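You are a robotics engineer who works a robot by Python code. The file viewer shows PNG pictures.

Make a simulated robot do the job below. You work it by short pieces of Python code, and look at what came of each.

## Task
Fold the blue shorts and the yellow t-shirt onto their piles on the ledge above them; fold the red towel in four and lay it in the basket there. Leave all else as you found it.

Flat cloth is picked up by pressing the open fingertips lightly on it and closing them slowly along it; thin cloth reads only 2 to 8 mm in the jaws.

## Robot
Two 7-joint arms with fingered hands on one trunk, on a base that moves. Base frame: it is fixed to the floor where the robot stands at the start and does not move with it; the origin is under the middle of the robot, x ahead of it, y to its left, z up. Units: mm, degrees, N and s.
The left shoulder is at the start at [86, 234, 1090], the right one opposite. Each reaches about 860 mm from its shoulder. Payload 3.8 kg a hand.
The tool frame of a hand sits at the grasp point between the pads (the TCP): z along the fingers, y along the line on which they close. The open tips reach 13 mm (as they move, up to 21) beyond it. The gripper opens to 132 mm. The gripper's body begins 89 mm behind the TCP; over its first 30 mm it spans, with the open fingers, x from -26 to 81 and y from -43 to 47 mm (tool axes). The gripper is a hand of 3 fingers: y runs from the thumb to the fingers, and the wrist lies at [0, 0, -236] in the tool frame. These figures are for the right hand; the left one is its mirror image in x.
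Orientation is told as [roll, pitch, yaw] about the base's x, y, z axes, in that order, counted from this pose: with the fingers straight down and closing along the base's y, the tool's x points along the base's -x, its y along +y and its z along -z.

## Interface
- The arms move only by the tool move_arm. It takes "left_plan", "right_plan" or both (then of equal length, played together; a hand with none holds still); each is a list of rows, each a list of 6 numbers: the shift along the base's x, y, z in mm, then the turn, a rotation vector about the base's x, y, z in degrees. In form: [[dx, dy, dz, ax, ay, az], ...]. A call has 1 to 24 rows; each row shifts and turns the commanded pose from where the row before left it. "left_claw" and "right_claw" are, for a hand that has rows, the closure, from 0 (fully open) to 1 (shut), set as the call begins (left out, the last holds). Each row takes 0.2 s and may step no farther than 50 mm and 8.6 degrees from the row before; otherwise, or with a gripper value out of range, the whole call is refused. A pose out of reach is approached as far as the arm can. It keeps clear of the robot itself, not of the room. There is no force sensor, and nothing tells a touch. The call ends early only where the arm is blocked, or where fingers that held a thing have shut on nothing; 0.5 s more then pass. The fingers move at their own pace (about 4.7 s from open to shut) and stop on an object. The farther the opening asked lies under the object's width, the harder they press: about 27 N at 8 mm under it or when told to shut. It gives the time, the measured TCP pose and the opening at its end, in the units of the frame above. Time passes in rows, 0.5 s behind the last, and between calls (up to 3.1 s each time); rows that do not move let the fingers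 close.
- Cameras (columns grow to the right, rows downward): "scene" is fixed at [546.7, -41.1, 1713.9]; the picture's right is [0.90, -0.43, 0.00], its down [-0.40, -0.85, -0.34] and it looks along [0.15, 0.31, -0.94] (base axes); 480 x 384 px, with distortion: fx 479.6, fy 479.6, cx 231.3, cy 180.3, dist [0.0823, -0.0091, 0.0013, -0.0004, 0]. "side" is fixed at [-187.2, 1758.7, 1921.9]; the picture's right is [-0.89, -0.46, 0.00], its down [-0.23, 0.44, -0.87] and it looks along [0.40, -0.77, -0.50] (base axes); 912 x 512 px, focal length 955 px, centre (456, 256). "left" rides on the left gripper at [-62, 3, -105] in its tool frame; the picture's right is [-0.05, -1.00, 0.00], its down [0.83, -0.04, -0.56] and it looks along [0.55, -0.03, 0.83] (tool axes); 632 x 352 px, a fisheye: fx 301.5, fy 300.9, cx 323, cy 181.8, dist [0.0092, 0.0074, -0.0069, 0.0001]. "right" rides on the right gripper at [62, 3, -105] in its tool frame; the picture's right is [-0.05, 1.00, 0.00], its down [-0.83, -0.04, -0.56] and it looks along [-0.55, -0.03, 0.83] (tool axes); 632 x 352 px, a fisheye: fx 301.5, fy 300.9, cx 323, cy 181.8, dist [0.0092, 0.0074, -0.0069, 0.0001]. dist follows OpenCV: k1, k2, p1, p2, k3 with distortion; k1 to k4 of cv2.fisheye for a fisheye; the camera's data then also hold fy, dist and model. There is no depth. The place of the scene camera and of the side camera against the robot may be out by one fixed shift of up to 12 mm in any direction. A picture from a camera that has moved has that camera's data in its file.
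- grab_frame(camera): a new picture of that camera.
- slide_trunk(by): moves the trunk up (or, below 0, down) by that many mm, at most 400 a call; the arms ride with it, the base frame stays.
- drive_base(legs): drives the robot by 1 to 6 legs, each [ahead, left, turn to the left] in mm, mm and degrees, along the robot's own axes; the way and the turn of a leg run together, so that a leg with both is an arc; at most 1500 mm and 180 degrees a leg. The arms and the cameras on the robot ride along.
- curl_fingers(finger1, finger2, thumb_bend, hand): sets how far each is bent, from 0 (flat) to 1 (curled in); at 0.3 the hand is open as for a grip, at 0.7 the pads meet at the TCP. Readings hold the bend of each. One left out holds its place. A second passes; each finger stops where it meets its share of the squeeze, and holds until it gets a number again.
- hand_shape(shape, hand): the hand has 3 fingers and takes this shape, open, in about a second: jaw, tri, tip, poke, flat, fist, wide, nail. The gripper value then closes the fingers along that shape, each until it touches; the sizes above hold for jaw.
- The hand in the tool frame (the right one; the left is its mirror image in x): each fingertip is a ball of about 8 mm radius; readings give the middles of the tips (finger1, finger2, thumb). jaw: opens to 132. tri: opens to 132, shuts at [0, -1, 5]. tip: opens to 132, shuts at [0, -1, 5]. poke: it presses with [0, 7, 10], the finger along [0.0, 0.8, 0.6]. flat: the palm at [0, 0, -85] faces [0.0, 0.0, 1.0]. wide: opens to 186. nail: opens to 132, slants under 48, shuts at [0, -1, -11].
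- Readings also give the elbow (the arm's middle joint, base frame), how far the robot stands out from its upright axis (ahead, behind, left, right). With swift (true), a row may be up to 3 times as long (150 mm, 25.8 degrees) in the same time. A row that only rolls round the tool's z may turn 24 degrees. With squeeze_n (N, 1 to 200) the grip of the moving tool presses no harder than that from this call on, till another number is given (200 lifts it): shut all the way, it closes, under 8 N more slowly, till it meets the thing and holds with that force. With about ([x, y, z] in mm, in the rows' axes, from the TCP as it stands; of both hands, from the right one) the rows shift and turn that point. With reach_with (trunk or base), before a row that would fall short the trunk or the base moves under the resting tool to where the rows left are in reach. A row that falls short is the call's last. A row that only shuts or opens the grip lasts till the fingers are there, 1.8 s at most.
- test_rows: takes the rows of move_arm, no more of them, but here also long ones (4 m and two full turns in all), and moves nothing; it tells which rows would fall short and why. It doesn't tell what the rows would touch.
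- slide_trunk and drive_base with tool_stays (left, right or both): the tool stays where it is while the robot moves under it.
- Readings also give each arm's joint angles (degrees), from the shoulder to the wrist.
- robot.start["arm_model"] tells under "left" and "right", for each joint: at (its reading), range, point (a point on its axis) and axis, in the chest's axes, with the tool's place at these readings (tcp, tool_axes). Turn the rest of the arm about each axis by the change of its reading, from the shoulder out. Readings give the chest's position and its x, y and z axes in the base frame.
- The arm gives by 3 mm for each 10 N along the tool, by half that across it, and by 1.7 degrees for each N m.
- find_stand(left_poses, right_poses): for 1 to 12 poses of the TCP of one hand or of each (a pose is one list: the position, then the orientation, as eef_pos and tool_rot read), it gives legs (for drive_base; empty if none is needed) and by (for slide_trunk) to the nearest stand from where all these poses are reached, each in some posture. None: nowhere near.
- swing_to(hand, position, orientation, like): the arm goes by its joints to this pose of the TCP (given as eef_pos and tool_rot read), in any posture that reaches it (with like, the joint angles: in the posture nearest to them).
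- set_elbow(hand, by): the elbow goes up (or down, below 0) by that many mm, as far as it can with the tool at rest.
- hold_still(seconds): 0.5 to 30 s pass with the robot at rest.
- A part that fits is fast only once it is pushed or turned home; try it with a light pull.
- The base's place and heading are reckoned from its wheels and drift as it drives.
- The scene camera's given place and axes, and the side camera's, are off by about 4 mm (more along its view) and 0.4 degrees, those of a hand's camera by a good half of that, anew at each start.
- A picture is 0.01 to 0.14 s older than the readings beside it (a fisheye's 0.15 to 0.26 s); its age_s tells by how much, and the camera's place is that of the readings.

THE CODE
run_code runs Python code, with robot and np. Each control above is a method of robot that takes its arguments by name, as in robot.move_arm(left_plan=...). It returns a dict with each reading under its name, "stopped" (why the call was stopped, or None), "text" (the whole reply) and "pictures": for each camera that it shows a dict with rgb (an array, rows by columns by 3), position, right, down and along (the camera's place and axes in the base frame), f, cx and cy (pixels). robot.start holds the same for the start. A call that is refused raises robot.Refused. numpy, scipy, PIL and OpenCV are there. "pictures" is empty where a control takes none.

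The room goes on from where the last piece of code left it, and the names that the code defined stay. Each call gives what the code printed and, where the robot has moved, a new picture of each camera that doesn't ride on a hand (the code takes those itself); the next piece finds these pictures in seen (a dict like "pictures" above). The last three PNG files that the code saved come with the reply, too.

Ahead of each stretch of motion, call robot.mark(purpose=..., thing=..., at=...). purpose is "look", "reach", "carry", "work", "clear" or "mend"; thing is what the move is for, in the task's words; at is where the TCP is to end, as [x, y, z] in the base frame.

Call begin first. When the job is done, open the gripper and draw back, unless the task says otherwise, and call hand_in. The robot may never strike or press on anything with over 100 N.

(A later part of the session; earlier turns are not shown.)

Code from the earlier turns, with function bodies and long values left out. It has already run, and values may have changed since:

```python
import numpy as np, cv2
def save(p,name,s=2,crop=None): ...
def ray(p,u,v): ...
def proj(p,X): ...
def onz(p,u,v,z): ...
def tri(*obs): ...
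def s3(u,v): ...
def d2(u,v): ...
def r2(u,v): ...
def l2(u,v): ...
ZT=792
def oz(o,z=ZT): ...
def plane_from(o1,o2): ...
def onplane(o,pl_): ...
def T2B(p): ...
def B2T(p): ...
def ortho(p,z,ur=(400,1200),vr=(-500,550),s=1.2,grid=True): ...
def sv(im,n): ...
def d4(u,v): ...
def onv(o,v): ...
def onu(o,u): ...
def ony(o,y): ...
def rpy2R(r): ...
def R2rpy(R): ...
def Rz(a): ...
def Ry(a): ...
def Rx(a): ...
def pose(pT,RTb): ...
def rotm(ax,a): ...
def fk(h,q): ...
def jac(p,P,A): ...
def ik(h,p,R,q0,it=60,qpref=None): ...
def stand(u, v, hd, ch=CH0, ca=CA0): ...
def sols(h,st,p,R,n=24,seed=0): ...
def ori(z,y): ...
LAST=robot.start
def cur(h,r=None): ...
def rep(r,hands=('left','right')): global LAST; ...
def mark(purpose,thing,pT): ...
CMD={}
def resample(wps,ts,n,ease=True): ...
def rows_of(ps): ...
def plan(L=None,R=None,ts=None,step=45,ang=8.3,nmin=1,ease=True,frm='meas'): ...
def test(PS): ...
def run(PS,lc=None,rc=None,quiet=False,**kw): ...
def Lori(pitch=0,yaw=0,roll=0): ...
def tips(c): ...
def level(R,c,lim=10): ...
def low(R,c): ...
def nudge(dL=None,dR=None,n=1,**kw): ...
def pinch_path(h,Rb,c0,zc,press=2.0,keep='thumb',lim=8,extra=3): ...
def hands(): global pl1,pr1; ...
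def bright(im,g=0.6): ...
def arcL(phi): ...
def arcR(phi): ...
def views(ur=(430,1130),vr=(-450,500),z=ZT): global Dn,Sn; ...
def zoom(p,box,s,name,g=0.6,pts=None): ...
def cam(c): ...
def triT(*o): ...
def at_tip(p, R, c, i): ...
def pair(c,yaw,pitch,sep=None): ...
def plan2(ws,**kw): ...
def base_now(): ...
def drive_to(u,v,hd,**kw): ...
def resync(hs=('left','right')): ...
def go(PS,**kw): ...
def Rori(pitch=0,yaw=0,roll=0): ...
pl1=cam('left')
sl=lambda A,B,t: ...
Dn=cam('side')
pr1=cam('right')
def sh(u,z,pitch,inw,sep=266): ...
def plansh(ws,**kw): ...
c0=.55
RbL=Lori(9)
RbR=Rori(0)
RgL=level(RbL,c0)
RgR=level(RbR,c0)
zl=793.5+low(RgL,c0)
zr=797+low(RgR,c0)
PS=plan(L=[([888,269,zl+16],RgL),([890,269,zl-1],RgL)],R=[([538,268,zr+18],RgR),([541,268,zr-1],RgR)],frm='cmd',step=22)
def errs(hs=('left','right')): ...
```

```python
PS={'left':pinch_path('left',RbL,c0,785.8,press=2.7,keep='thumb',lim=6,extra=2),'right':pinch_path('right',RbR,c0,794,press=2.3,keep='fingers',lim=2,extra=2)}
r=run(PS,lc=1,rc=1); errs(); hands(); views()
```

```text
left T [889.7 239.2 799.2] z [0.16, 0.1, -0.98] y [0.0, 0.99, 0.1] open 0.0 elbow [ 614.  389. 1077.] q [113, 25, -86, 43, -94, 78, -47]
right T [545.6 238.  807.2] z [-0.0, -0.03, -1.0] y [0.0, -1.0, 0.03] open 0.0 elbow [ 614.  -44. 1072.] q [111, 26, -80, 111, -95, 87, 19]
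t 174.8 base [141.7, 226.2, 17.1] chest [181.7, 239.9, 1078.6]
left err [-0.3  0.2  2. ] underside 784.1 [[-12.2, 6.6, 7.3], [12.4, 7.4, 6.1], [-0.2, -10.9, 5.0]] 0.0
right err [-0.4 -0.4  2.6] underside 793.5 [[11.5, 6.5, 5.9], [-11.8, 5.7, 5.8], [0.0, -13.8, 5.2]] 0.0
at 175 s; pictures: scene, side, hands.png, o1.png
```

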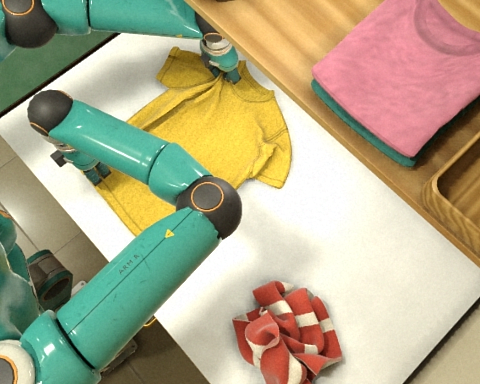

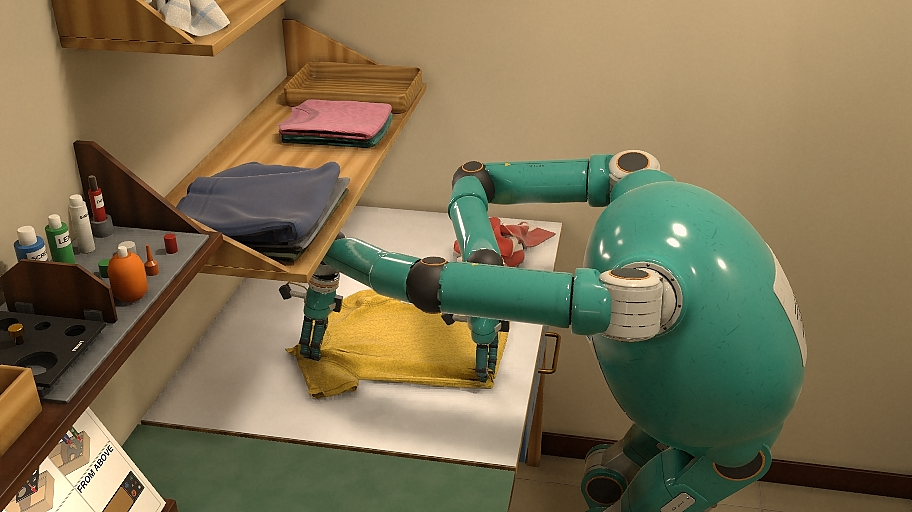

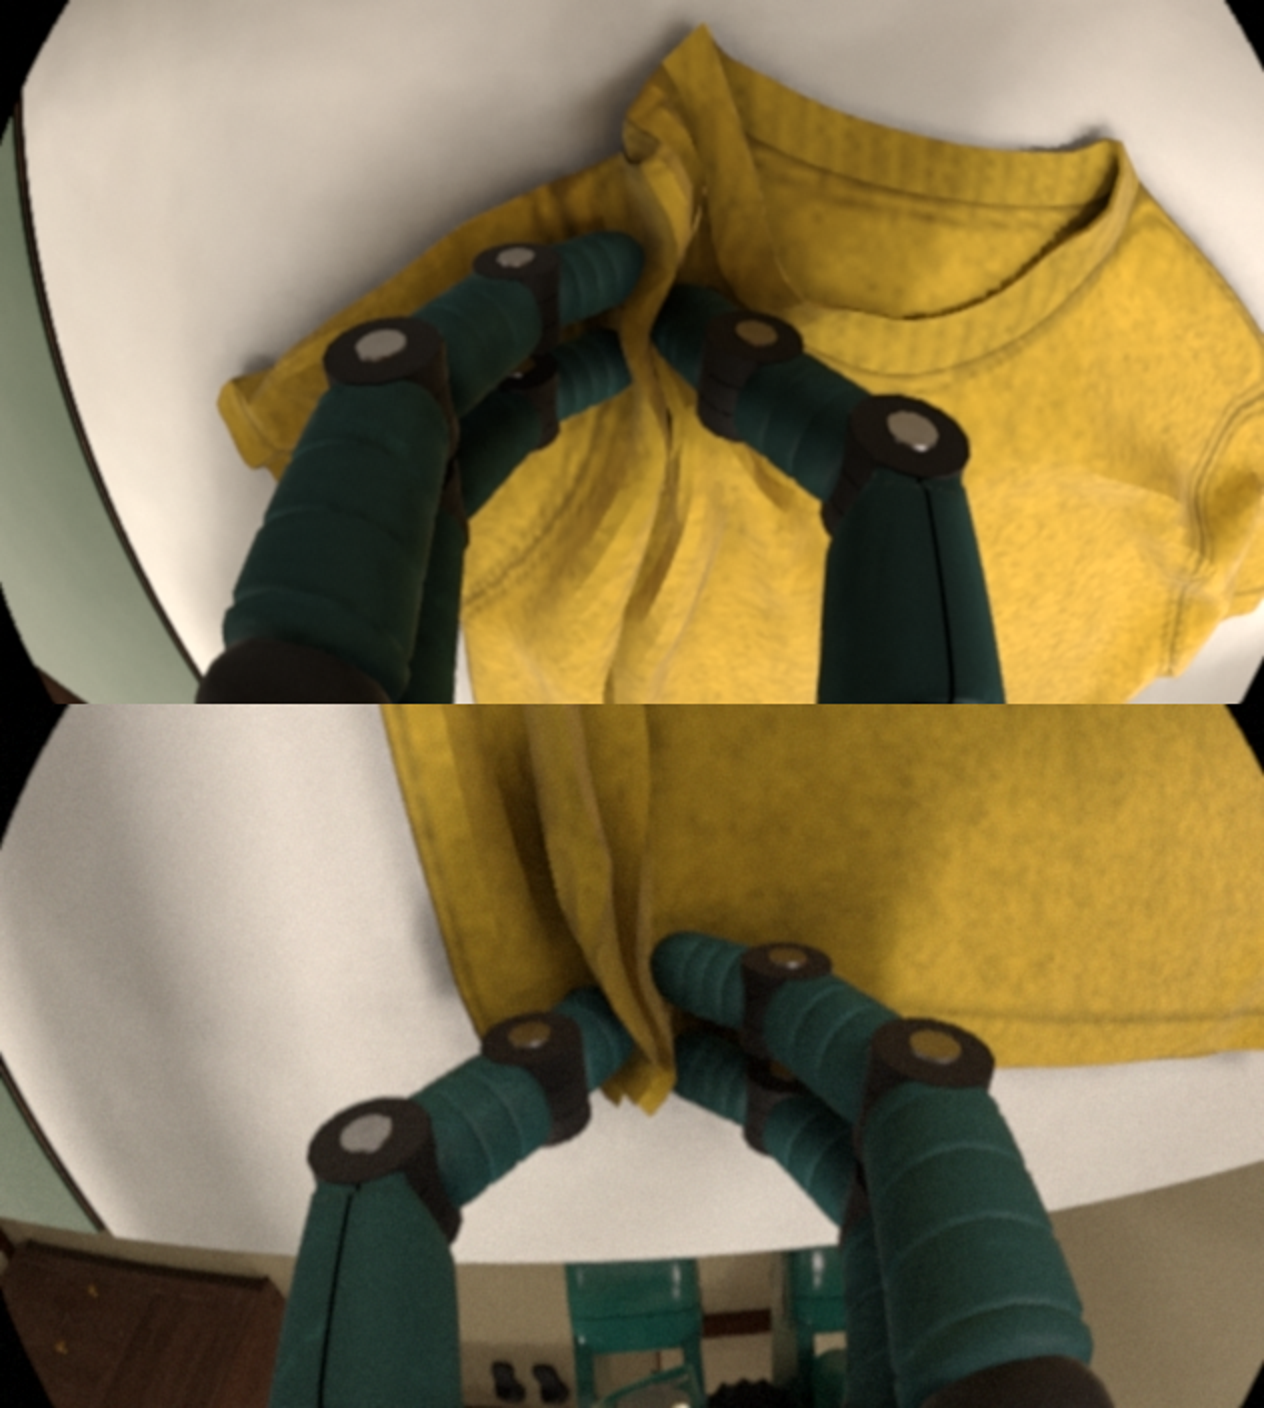

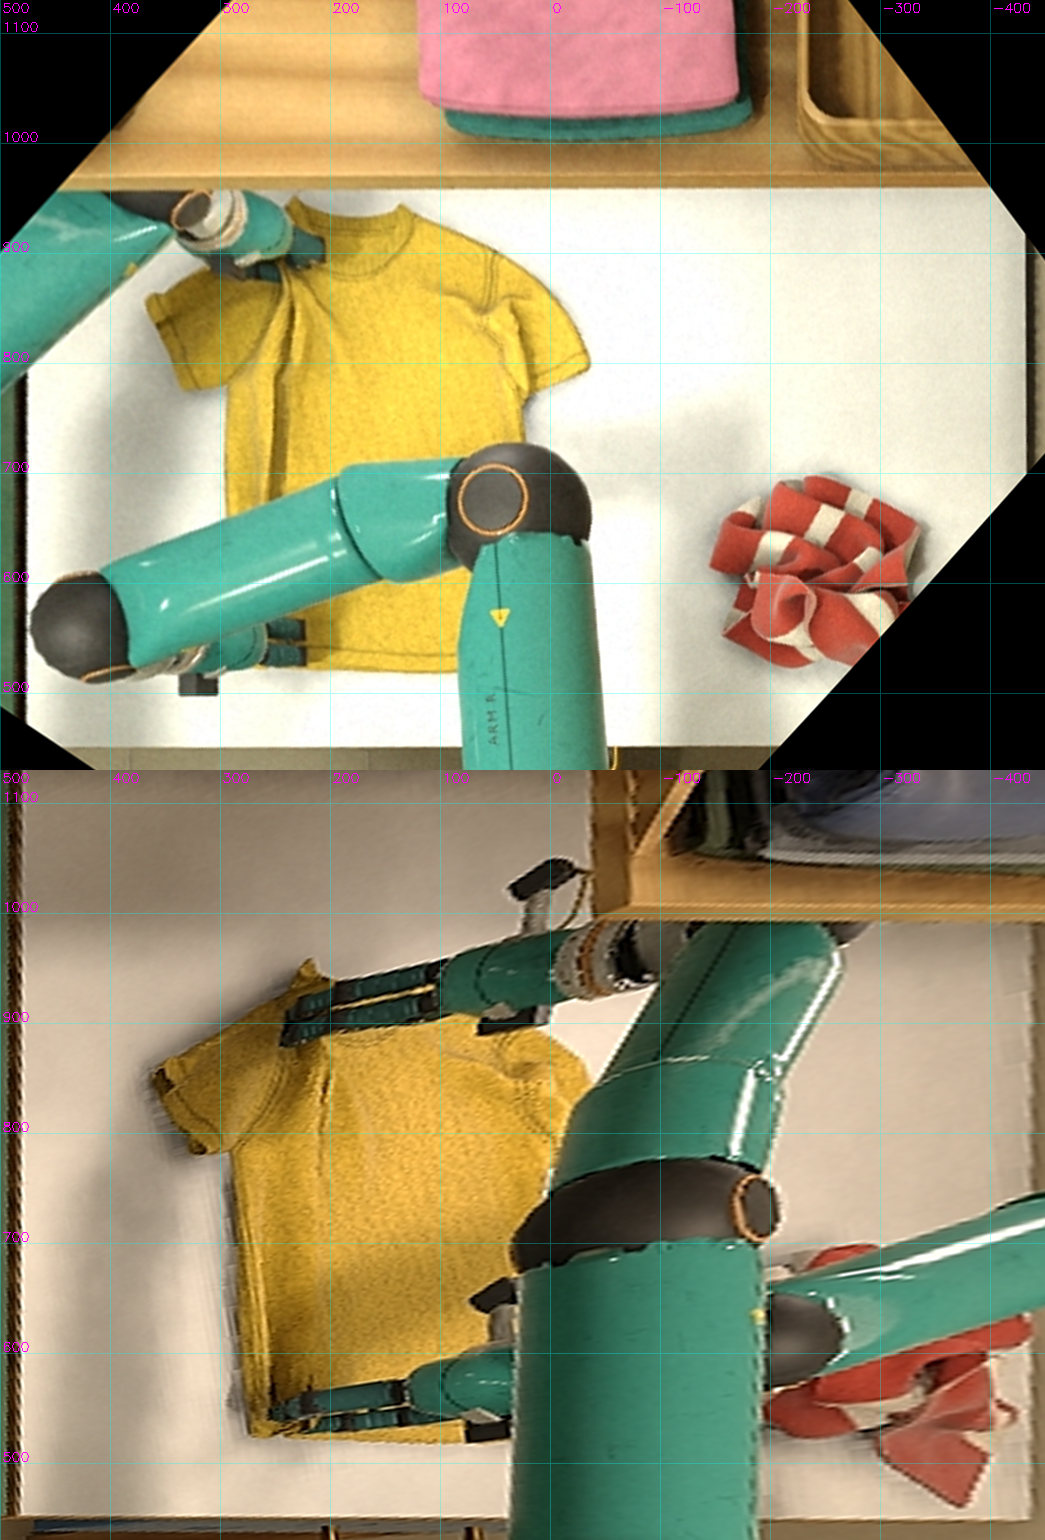

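```python
mark('work','yellow t-shirt',[892,250,808])
PS=plan(L=[([891,205,850],Lori(24,0,-8)),([892,138,925],Lori(42,0,-25))],R=[([545,212,850],Rori(0,0,-10)),([544,160,905],Rori(0,0,-22))],frm='cmd',step=24)
print([ (p-236*R[:,2]).round(0).tolist() for p,R in PS['left'][::2]])
r=go(PS); hands(); _=zoom(cam('side'),(250,220,550,420),5,'a.png',.8)
```

```text
[[853.0, 215.0, 1029.0], [826.0, 225.0, 1049.0], [790.0, 235.0, 1067.0], [762.0, 228.0, 1079.0], [741.0, 217.0, 1084.0]]
9 rows: every row is in reach
left T [892.2 138.6 925.8] z [0.67, -0.31, -0.68] y [0.0, 0.91, -0.42] open 0.0 elbow [ 607.  482. 1113.] q [114, 43, -80, 89, -126, 54, 5]
right T [544.6 160.2 905.6] z [-0.0, -0.38, -0.93] y [-0.0, -0.93, 0.38] open 0.0 elbow [ 605.  -39. 1178.] q [129, 30, -84, 112, -72, 100, 17]
t 177.1 base [141.7, 226.3, 17.1] chest [182.2, 240.5, 1078.9]
at 178 s; pictures: scene, side, hands.png, a.png
```

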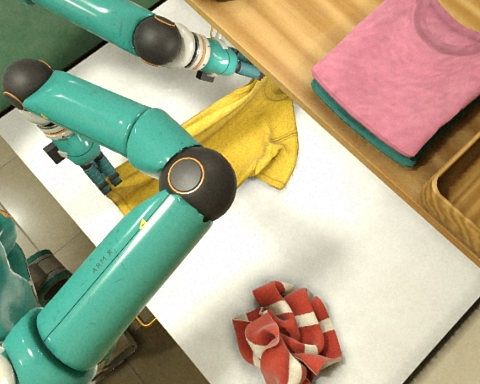

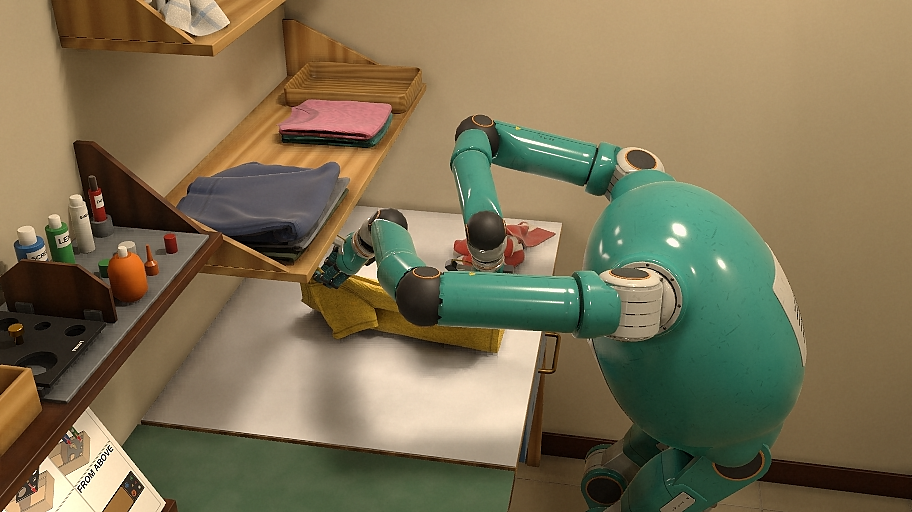

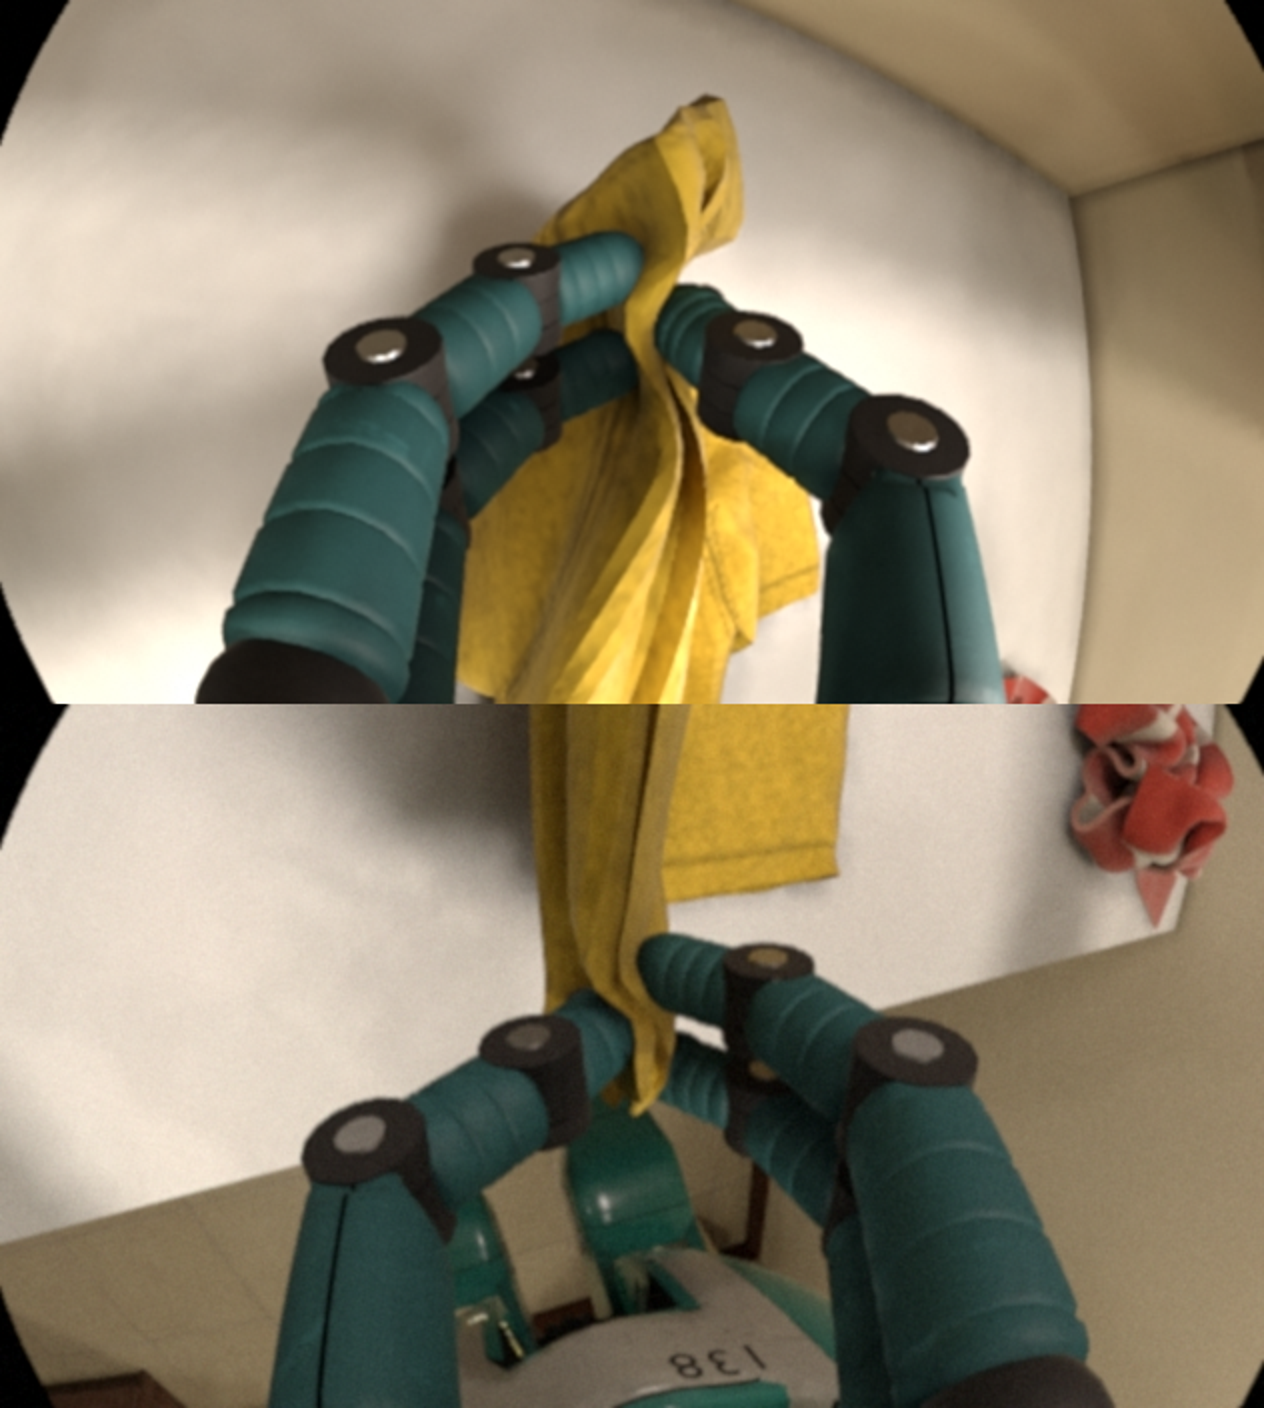

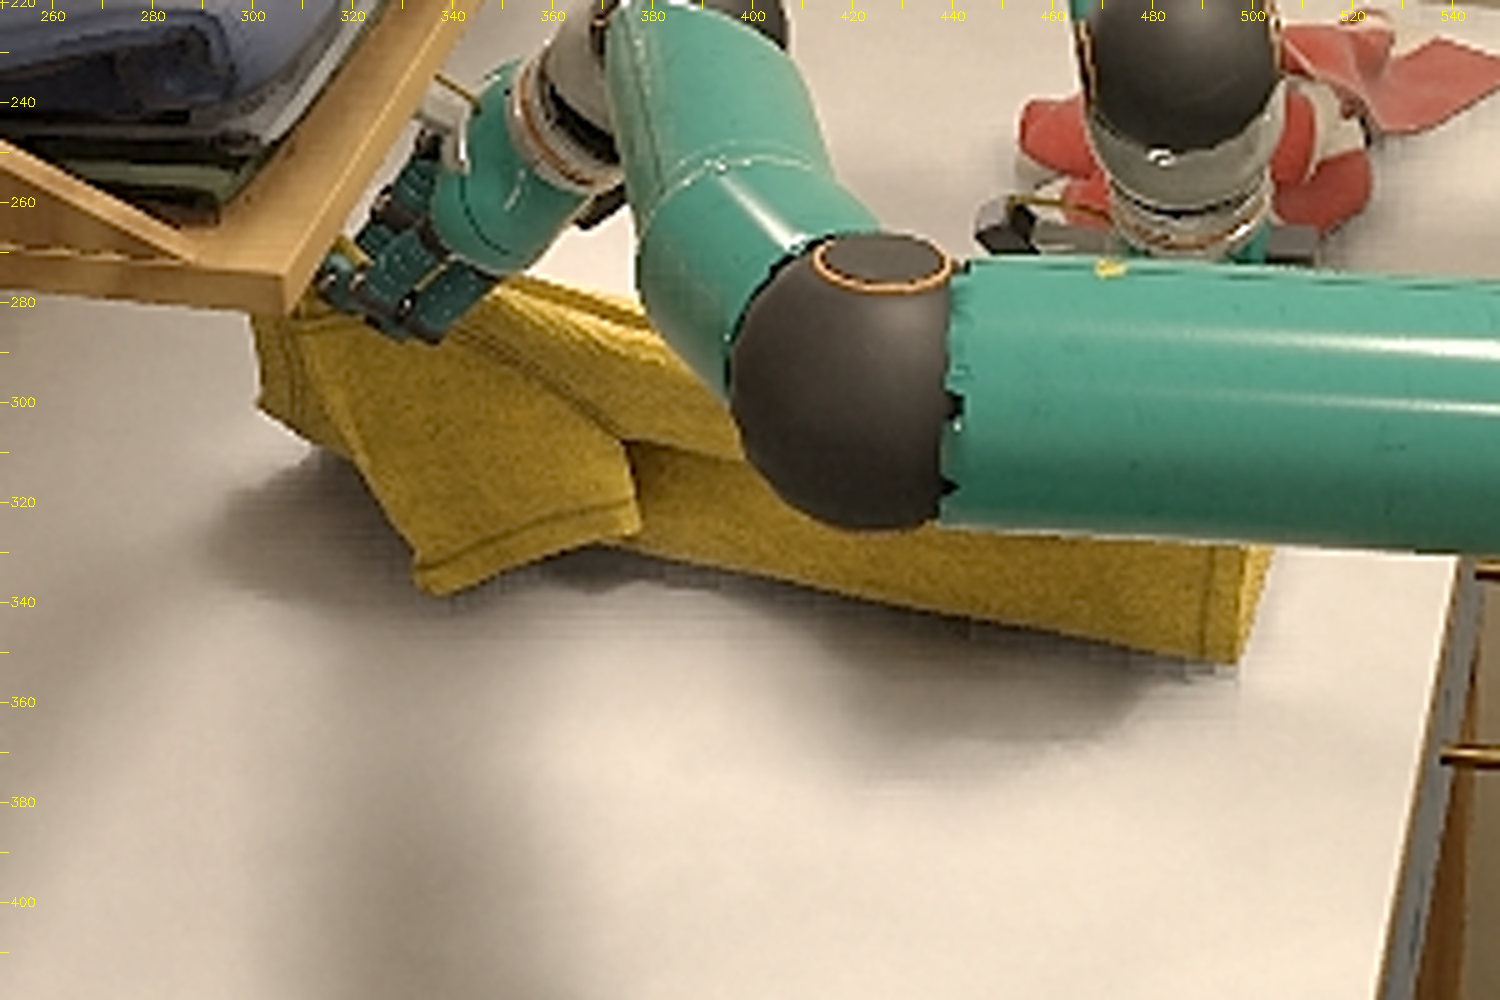

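```python
print(cur('left'), cur('right'))
print(base_now())
views()
hands()
```

```text
(array([892.18, 138.57, 925.8 ]), array([[-0.75,  0.  ,  0.67],
       [-0.28,  0.91, -0.31],
       [-0.61, -0.42, -0.68]])) (array([544.63, 160.21, 905.6 ]), array([[ 1.  , -0.  , -0.  ],
       [-0.  , -0.93, -0.38],
       [-0.  ,  0.38, -0.93]]))
(np.float64(202.28167563770384), np.float64(174.27766265704497), -0.09999999999999787)
at 183 s; pictures: o1.png, hands.png
```

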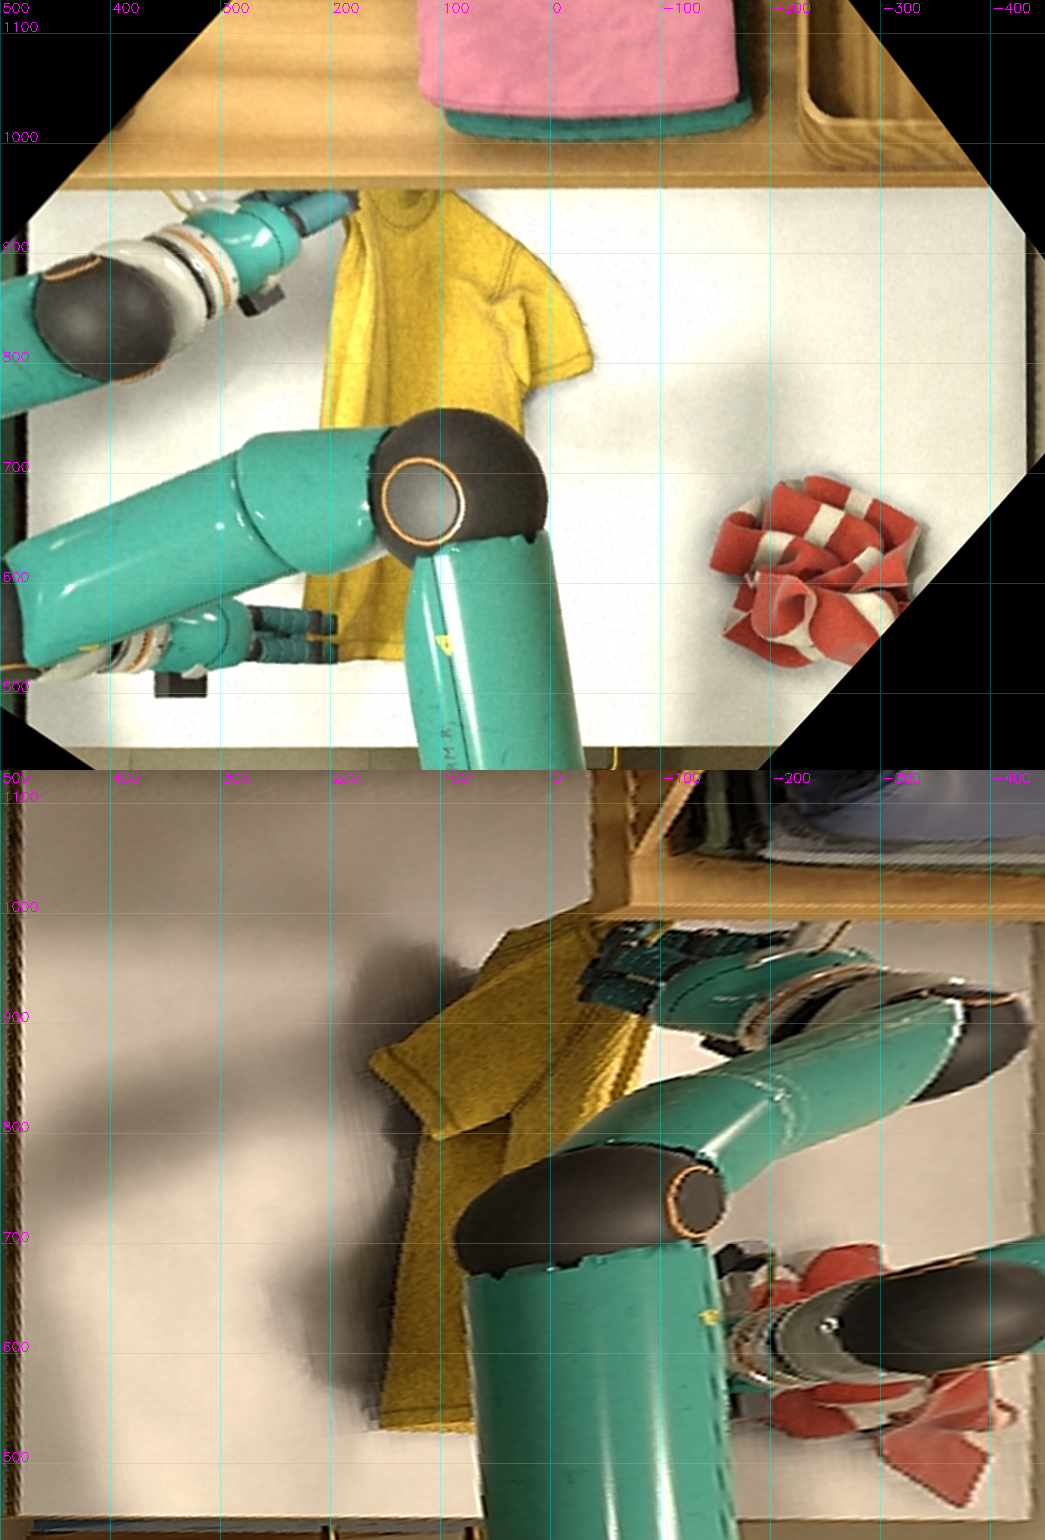

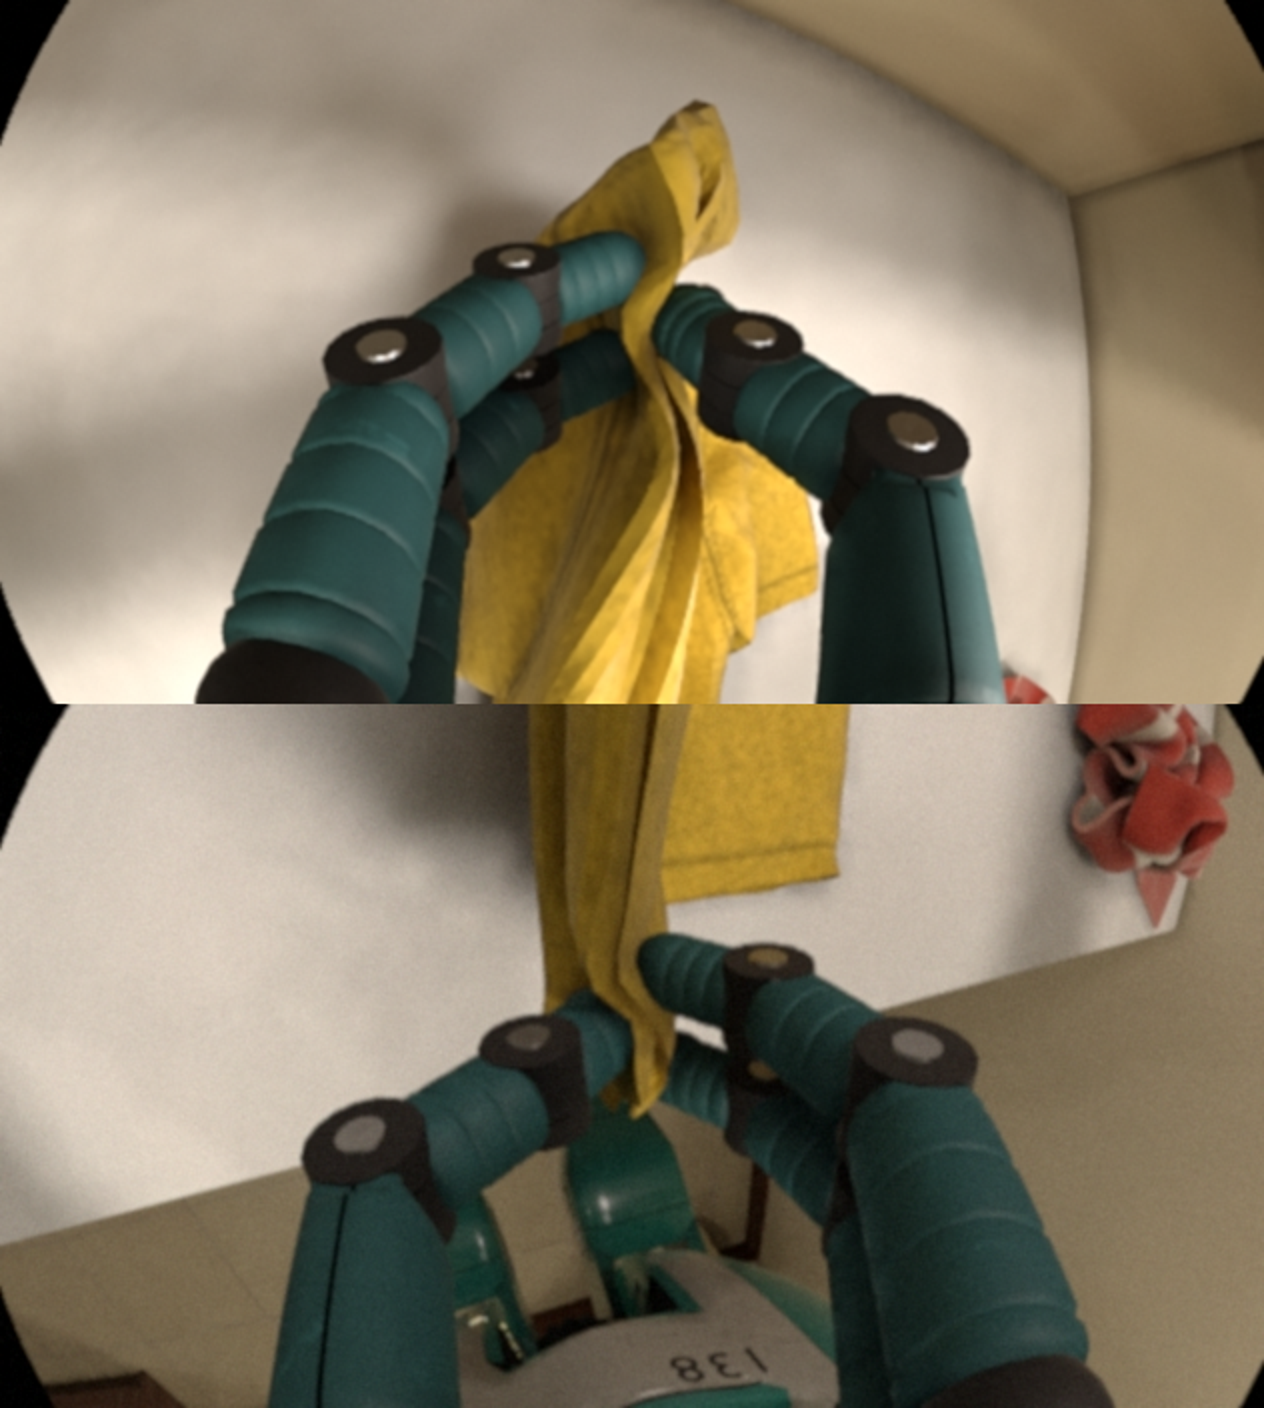

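```python
sv(Dn['rgb'],'d.png')
print(proj(Dn,np.array([[850,160,792],[520,160,792],[900,140,930]])))
```

```text
[[371.2  274.69]
 [500.85 310.58]
 [354.43 213.35]]
at 183 s; pictures: d.png
```

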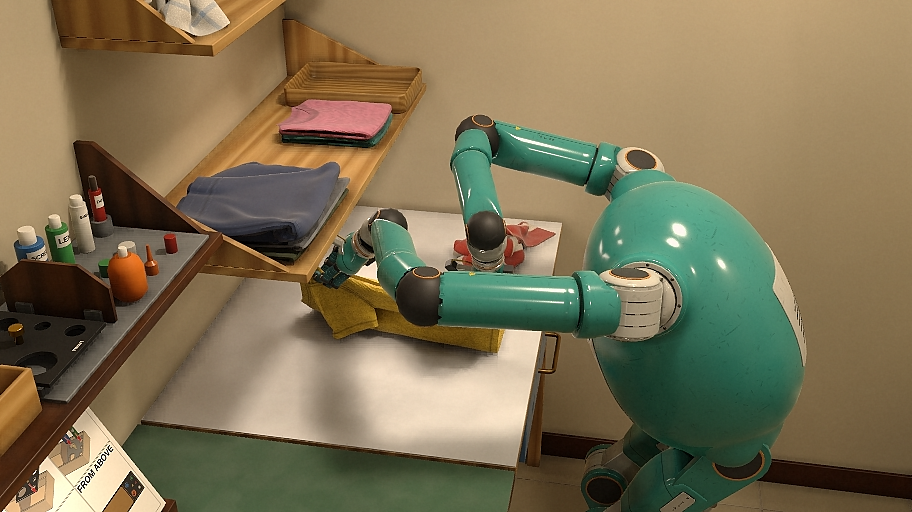

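```python
zoom(Dn,(280,220,520,370),5,'z1.png',g=.8)
zoom(pl1,(150,0,480,352),3,'z2.png',g=.8)
```

```text
at 183 s; pictures: z1.png, z2.png
```

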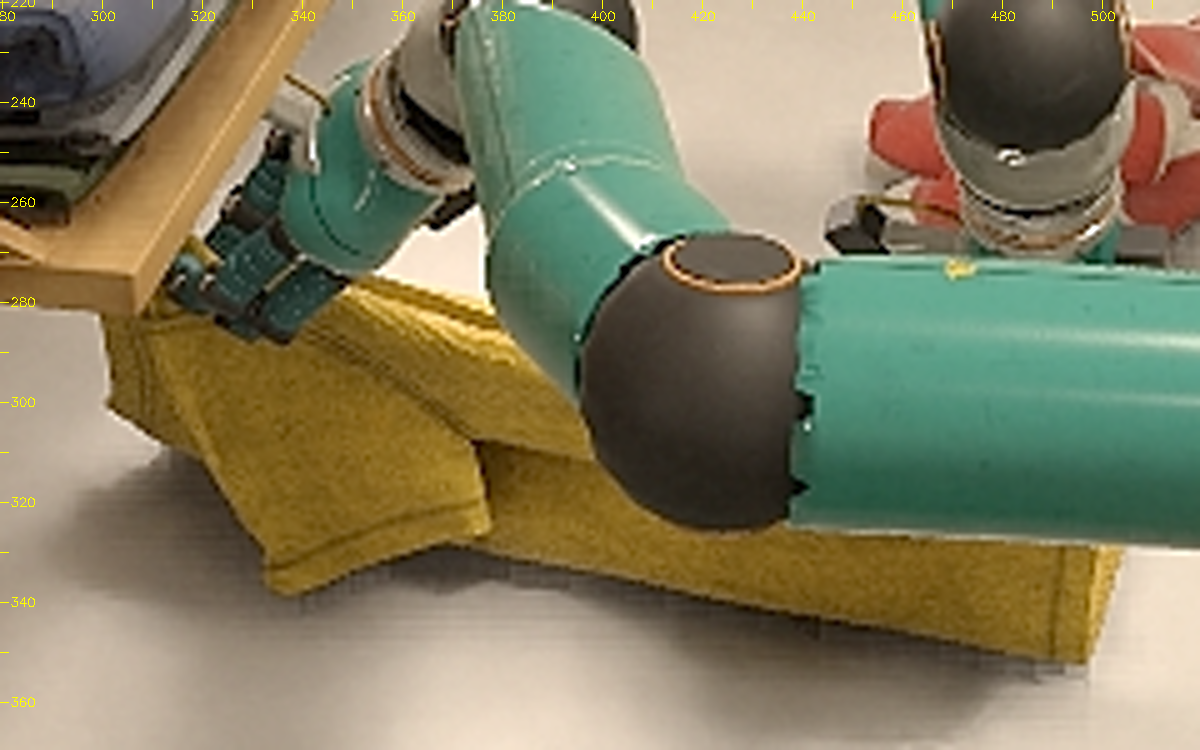

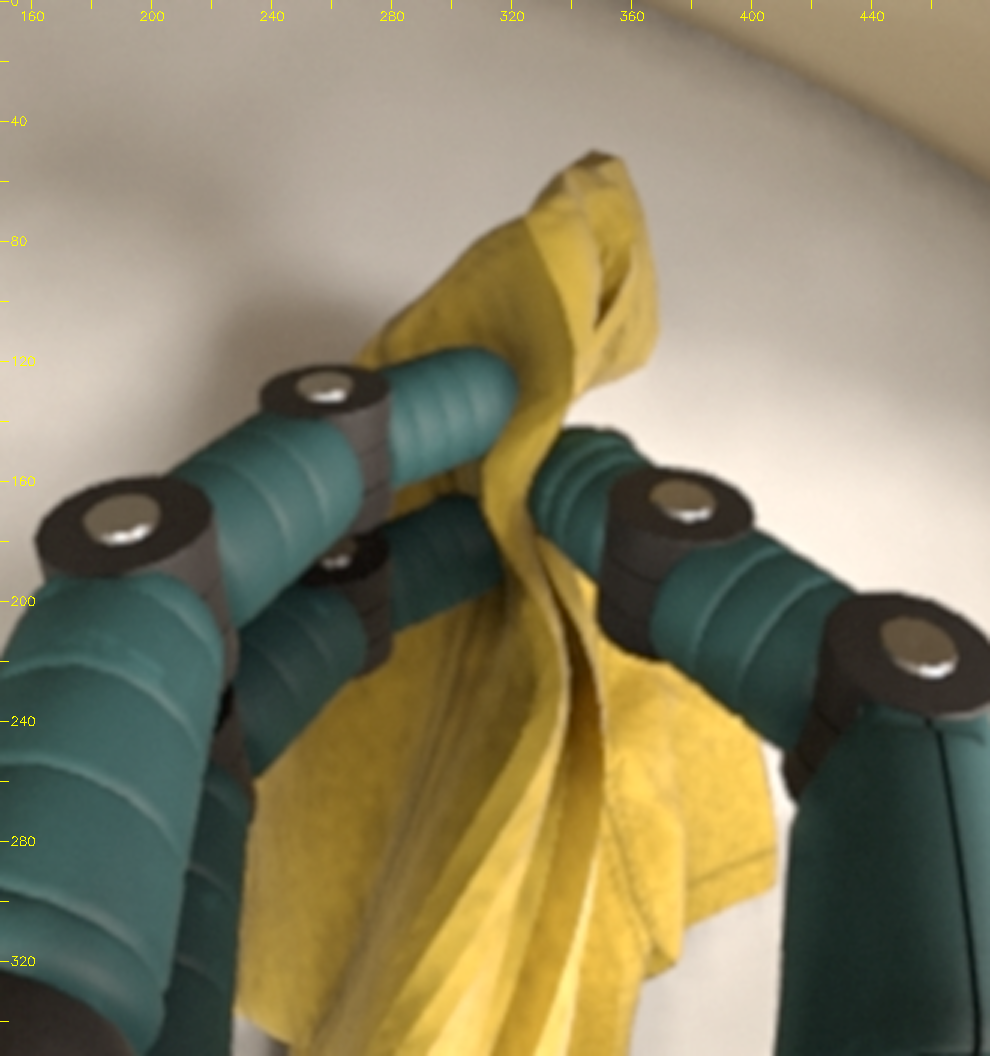

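```python
print(triT((Dn,377,325),(pl1,231,338)))
for z in (792,800,810,820,830,840):
    print(z,'tip',B2T(onz(Dn,337,338,z)).round(0),'near corner',B2T(onz(Dn,377,325,z)).round(0),'hem corner',B2T(onz(Dn,497,352,z)).round(0),'pit edge',B2T(onz(Dn,372,329,z)).round(0))
zoom(pr1,(200,0,480,300),3,'z2.png',g=.8)
```

```text
(array([781., 156., 828.]), [2.4, 2.4])
792 tip [864. 163. 792.] near corner [795. 101. 792.] hem corner [531. 153. 792.] pit edge [801. 118. 792.]
800 tip [861. 174. 800.] near corner [791. 113. 800.] hem corner [529. 164. 800.] pit edge [798. 129. 800.]
810 tip [856. 188. 810.] near corner [787. 127. 810.] hem corner [527. 178. 810.] pit edge [794. 143. 810.]
820 tip [851. 202. 820.] near corner [783. 141. 820.] hem corner [526. 192. 820.] pit edge [790. 158. 820.]
830 tip [846. 215. 830.] near corner [779. 156. 830.] hem corner [524. 206. 830.] pit edge [785. 172. 830.]
840 tip [842. 229. 840.] near corner [775. 170. 840.] hem corner [522. 220. 840.] pit edge [781. 186. 840.]
at 183 s; pictures: z2.png
```

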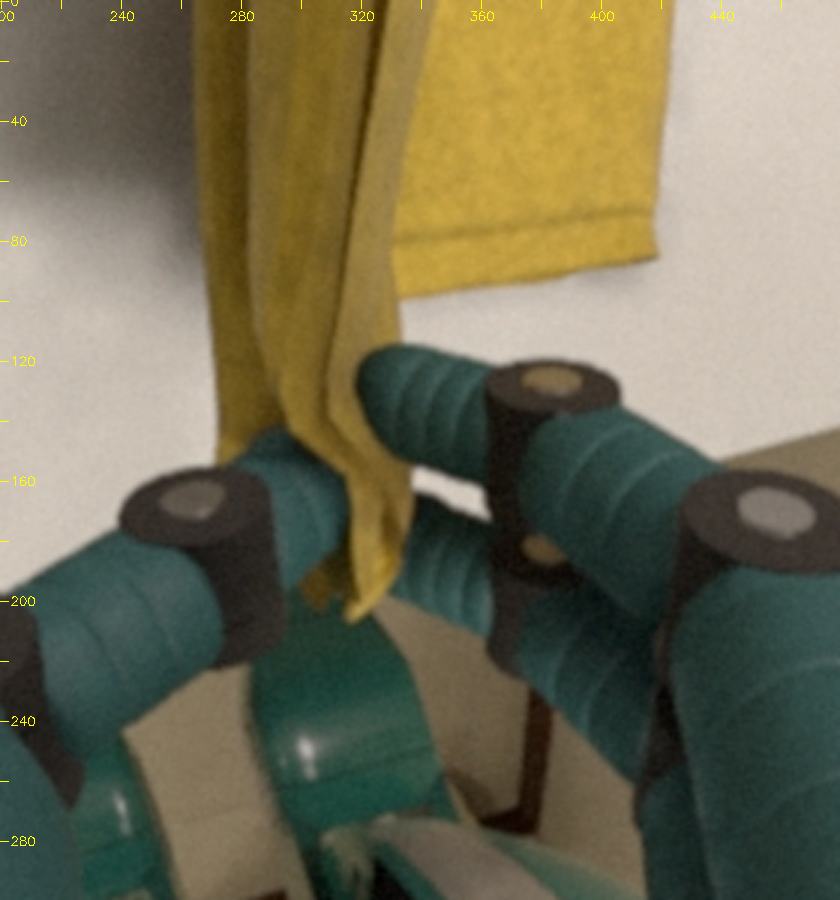

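```python
for z in (795,800,810,820,830,840,850):
    X=onz(Dn,497,352,z); X2=onz(Dn,430,341,z)
    print(z,B2T(X).round(0),proj(pr1,X).round(0),B2T(X2).round(0),proj(pr1,X2).round(0))
print(B2T(onz(pr1,418,85,ZT+3)).round(0), B2T(onz(pr1,332,98,ZT+3)).round(0))
```

```text
795 [530. 157. 795.] [272. 115.] [671. 143. 795.] [273. -82.]
800 [529. 164. 800.] [264. 120.] [670. 150. 800.] [264. -82.]
810 [527. 178. 810.] [248. 131.] [667. 165. 810.] [245. -81.]
820 [526. 192. 820.] [231. 144.] [664. 179. 820.] [223. -79.]
830 [524. 206. 830.] [211. 158.] [661. 193. 830.] [198. -76.]
840 [522. 220. 840.] [191. 174.] [658. 207. 840.] [170. -71.]
850 [520. 234. 850.] [169. 191.] [655. 221. 850.] [138. -64.]
[535.  25. 795.] [534. 109. 795.]
at 183 s; pictures: none, as the robot has not moved
```

```python
for ve in (300,320):
    PS=plan(L=[((892,155,912),Lori(42,0,-25)),((892,225,900),Lori(40,0,-30)),((892,ve-30,860),Lori(35,0,-35)),((892,ve,808),Lori(30,0,-40))],
        R=[((545,172,895),Rori(0,0,-22)),((545,228,872),Rori(0,0,-28)),((545,ve-30,842),Rori(0,0,-34)),((545,ve,813),Rori(0,0,-40))],frm='cmd',step=20)
    test(PS)
print(LAST['text'])
```

```text
14 rows: every row is in reach
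15 rows: every row is in reach
time_s: 177.1
left_eef_pos: [811.3, 396.2, 916.8]
left_tool_rot: [-31.7, -37.4, 37.5]
left_opening: 0.0
left_shape: jaw
left_bend: [0.7, 0.71, 0.7]
left_fingertips: [[-12.2, 6.6, 7.3], [12.4, 6.7, 6.8], [-0.2, -10.9, 5.0]]
left_joint angles: [113.9, 43.0, -80.3, 88.7, -126.3, 54.4, 4.8]
left_elbow: [437.0, 640.1, 1104.0]
right_eef_pos: [472.9, 314.1, 896.6]
right_tool_rot: [22.2, -0.1, -162.9]
right_opening: 0.0
right_shape: jaw
right_bend: [0.71, 0.71, 0.68]
right_fingertips: [[12.0, 4.5, 4.6], [-11.9, 3.7, 4.8], [-0.4, -11.5, 4.1]]
right_joint angles: [129.1, 30.2, -84.1, 111.5, -72.0, 99.7, 17.4]
right_elbow: [589.0, 142.0, 1168.9]
left joints allow a turn about the tool's z of: [240.0, -210.0]
right joints allow a turn about the tool's z of: [180.0, -190.0]
trunk travel left (down, up): [-379.0, 102.0]
robot x, y, heading: [141.7, 226.3, 17.1]
stands out: [720.0, 280.0, 370.0, 300.0]
chest position: [182.2, 240.5, 1078.9]
chest axes: [[0.8563, 0.2653, -0.4432], [-0.296, 0.9552, -0.0001], [0.4233, 0.1312, 0.8964]]
at 184 s; pictures: scene, side
```

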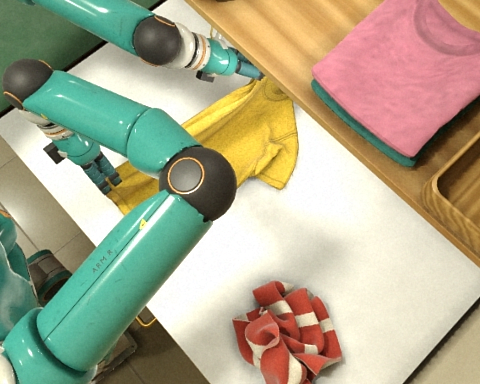

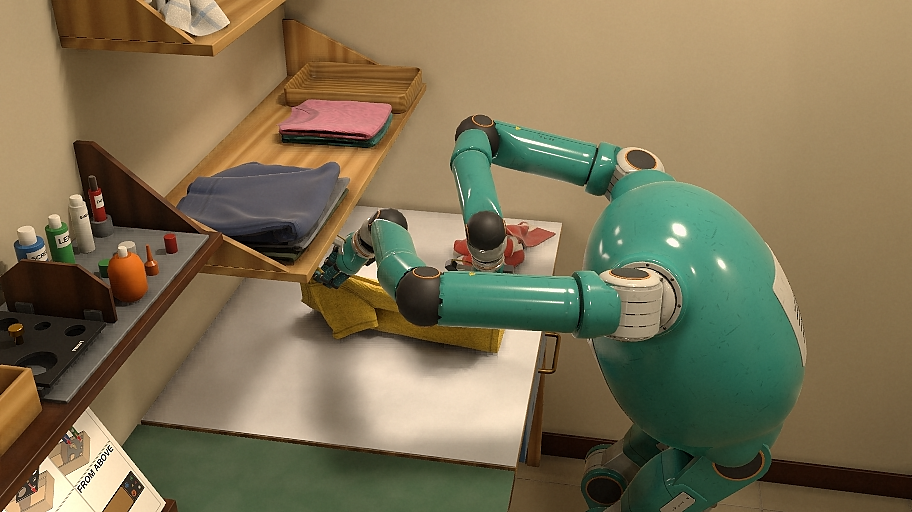

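```python
mark('work','yellow t-shirt',(892,310,808))
PS=plan(L=[((892,155,912),Lori(42,0,-25)),((892,240,893),Lori(39,0,-31))],
        R=[((545,172,895),Rori(0,0,-22)),((545,242,865),Rori(0,0,-29))],frm='cmd',step=20)
go(PS)
views(); hands()
zoom(Dn,(280,220,520,390),5,'z1.png',g=.8)
```

```text
7 rows: every row is in reach
left T [891.4 240.8 893.5] z [0.63, -0.4, -0.66] y [0.01, 0.86, -0.52] open 0.0 elbow [ 570.  575. 1099.] q [106, 60, -80, 96, -121, 40, -2]
right T [544.8 242.1 864.2] z [-0.0, -0.49, -0.87] y [0.0, -0.87, 0.49] open 0.0 elbow [ 583.   73. 1157.] q [132, 10, -92, 88, -70, 100, 13]
t 186.0 base [141.6, 226.3, 17.1] chest [182.1, 240.4, 1078.9]
at 186 s; pictures: scene, side, o1.png, hands.png, z1.png
```

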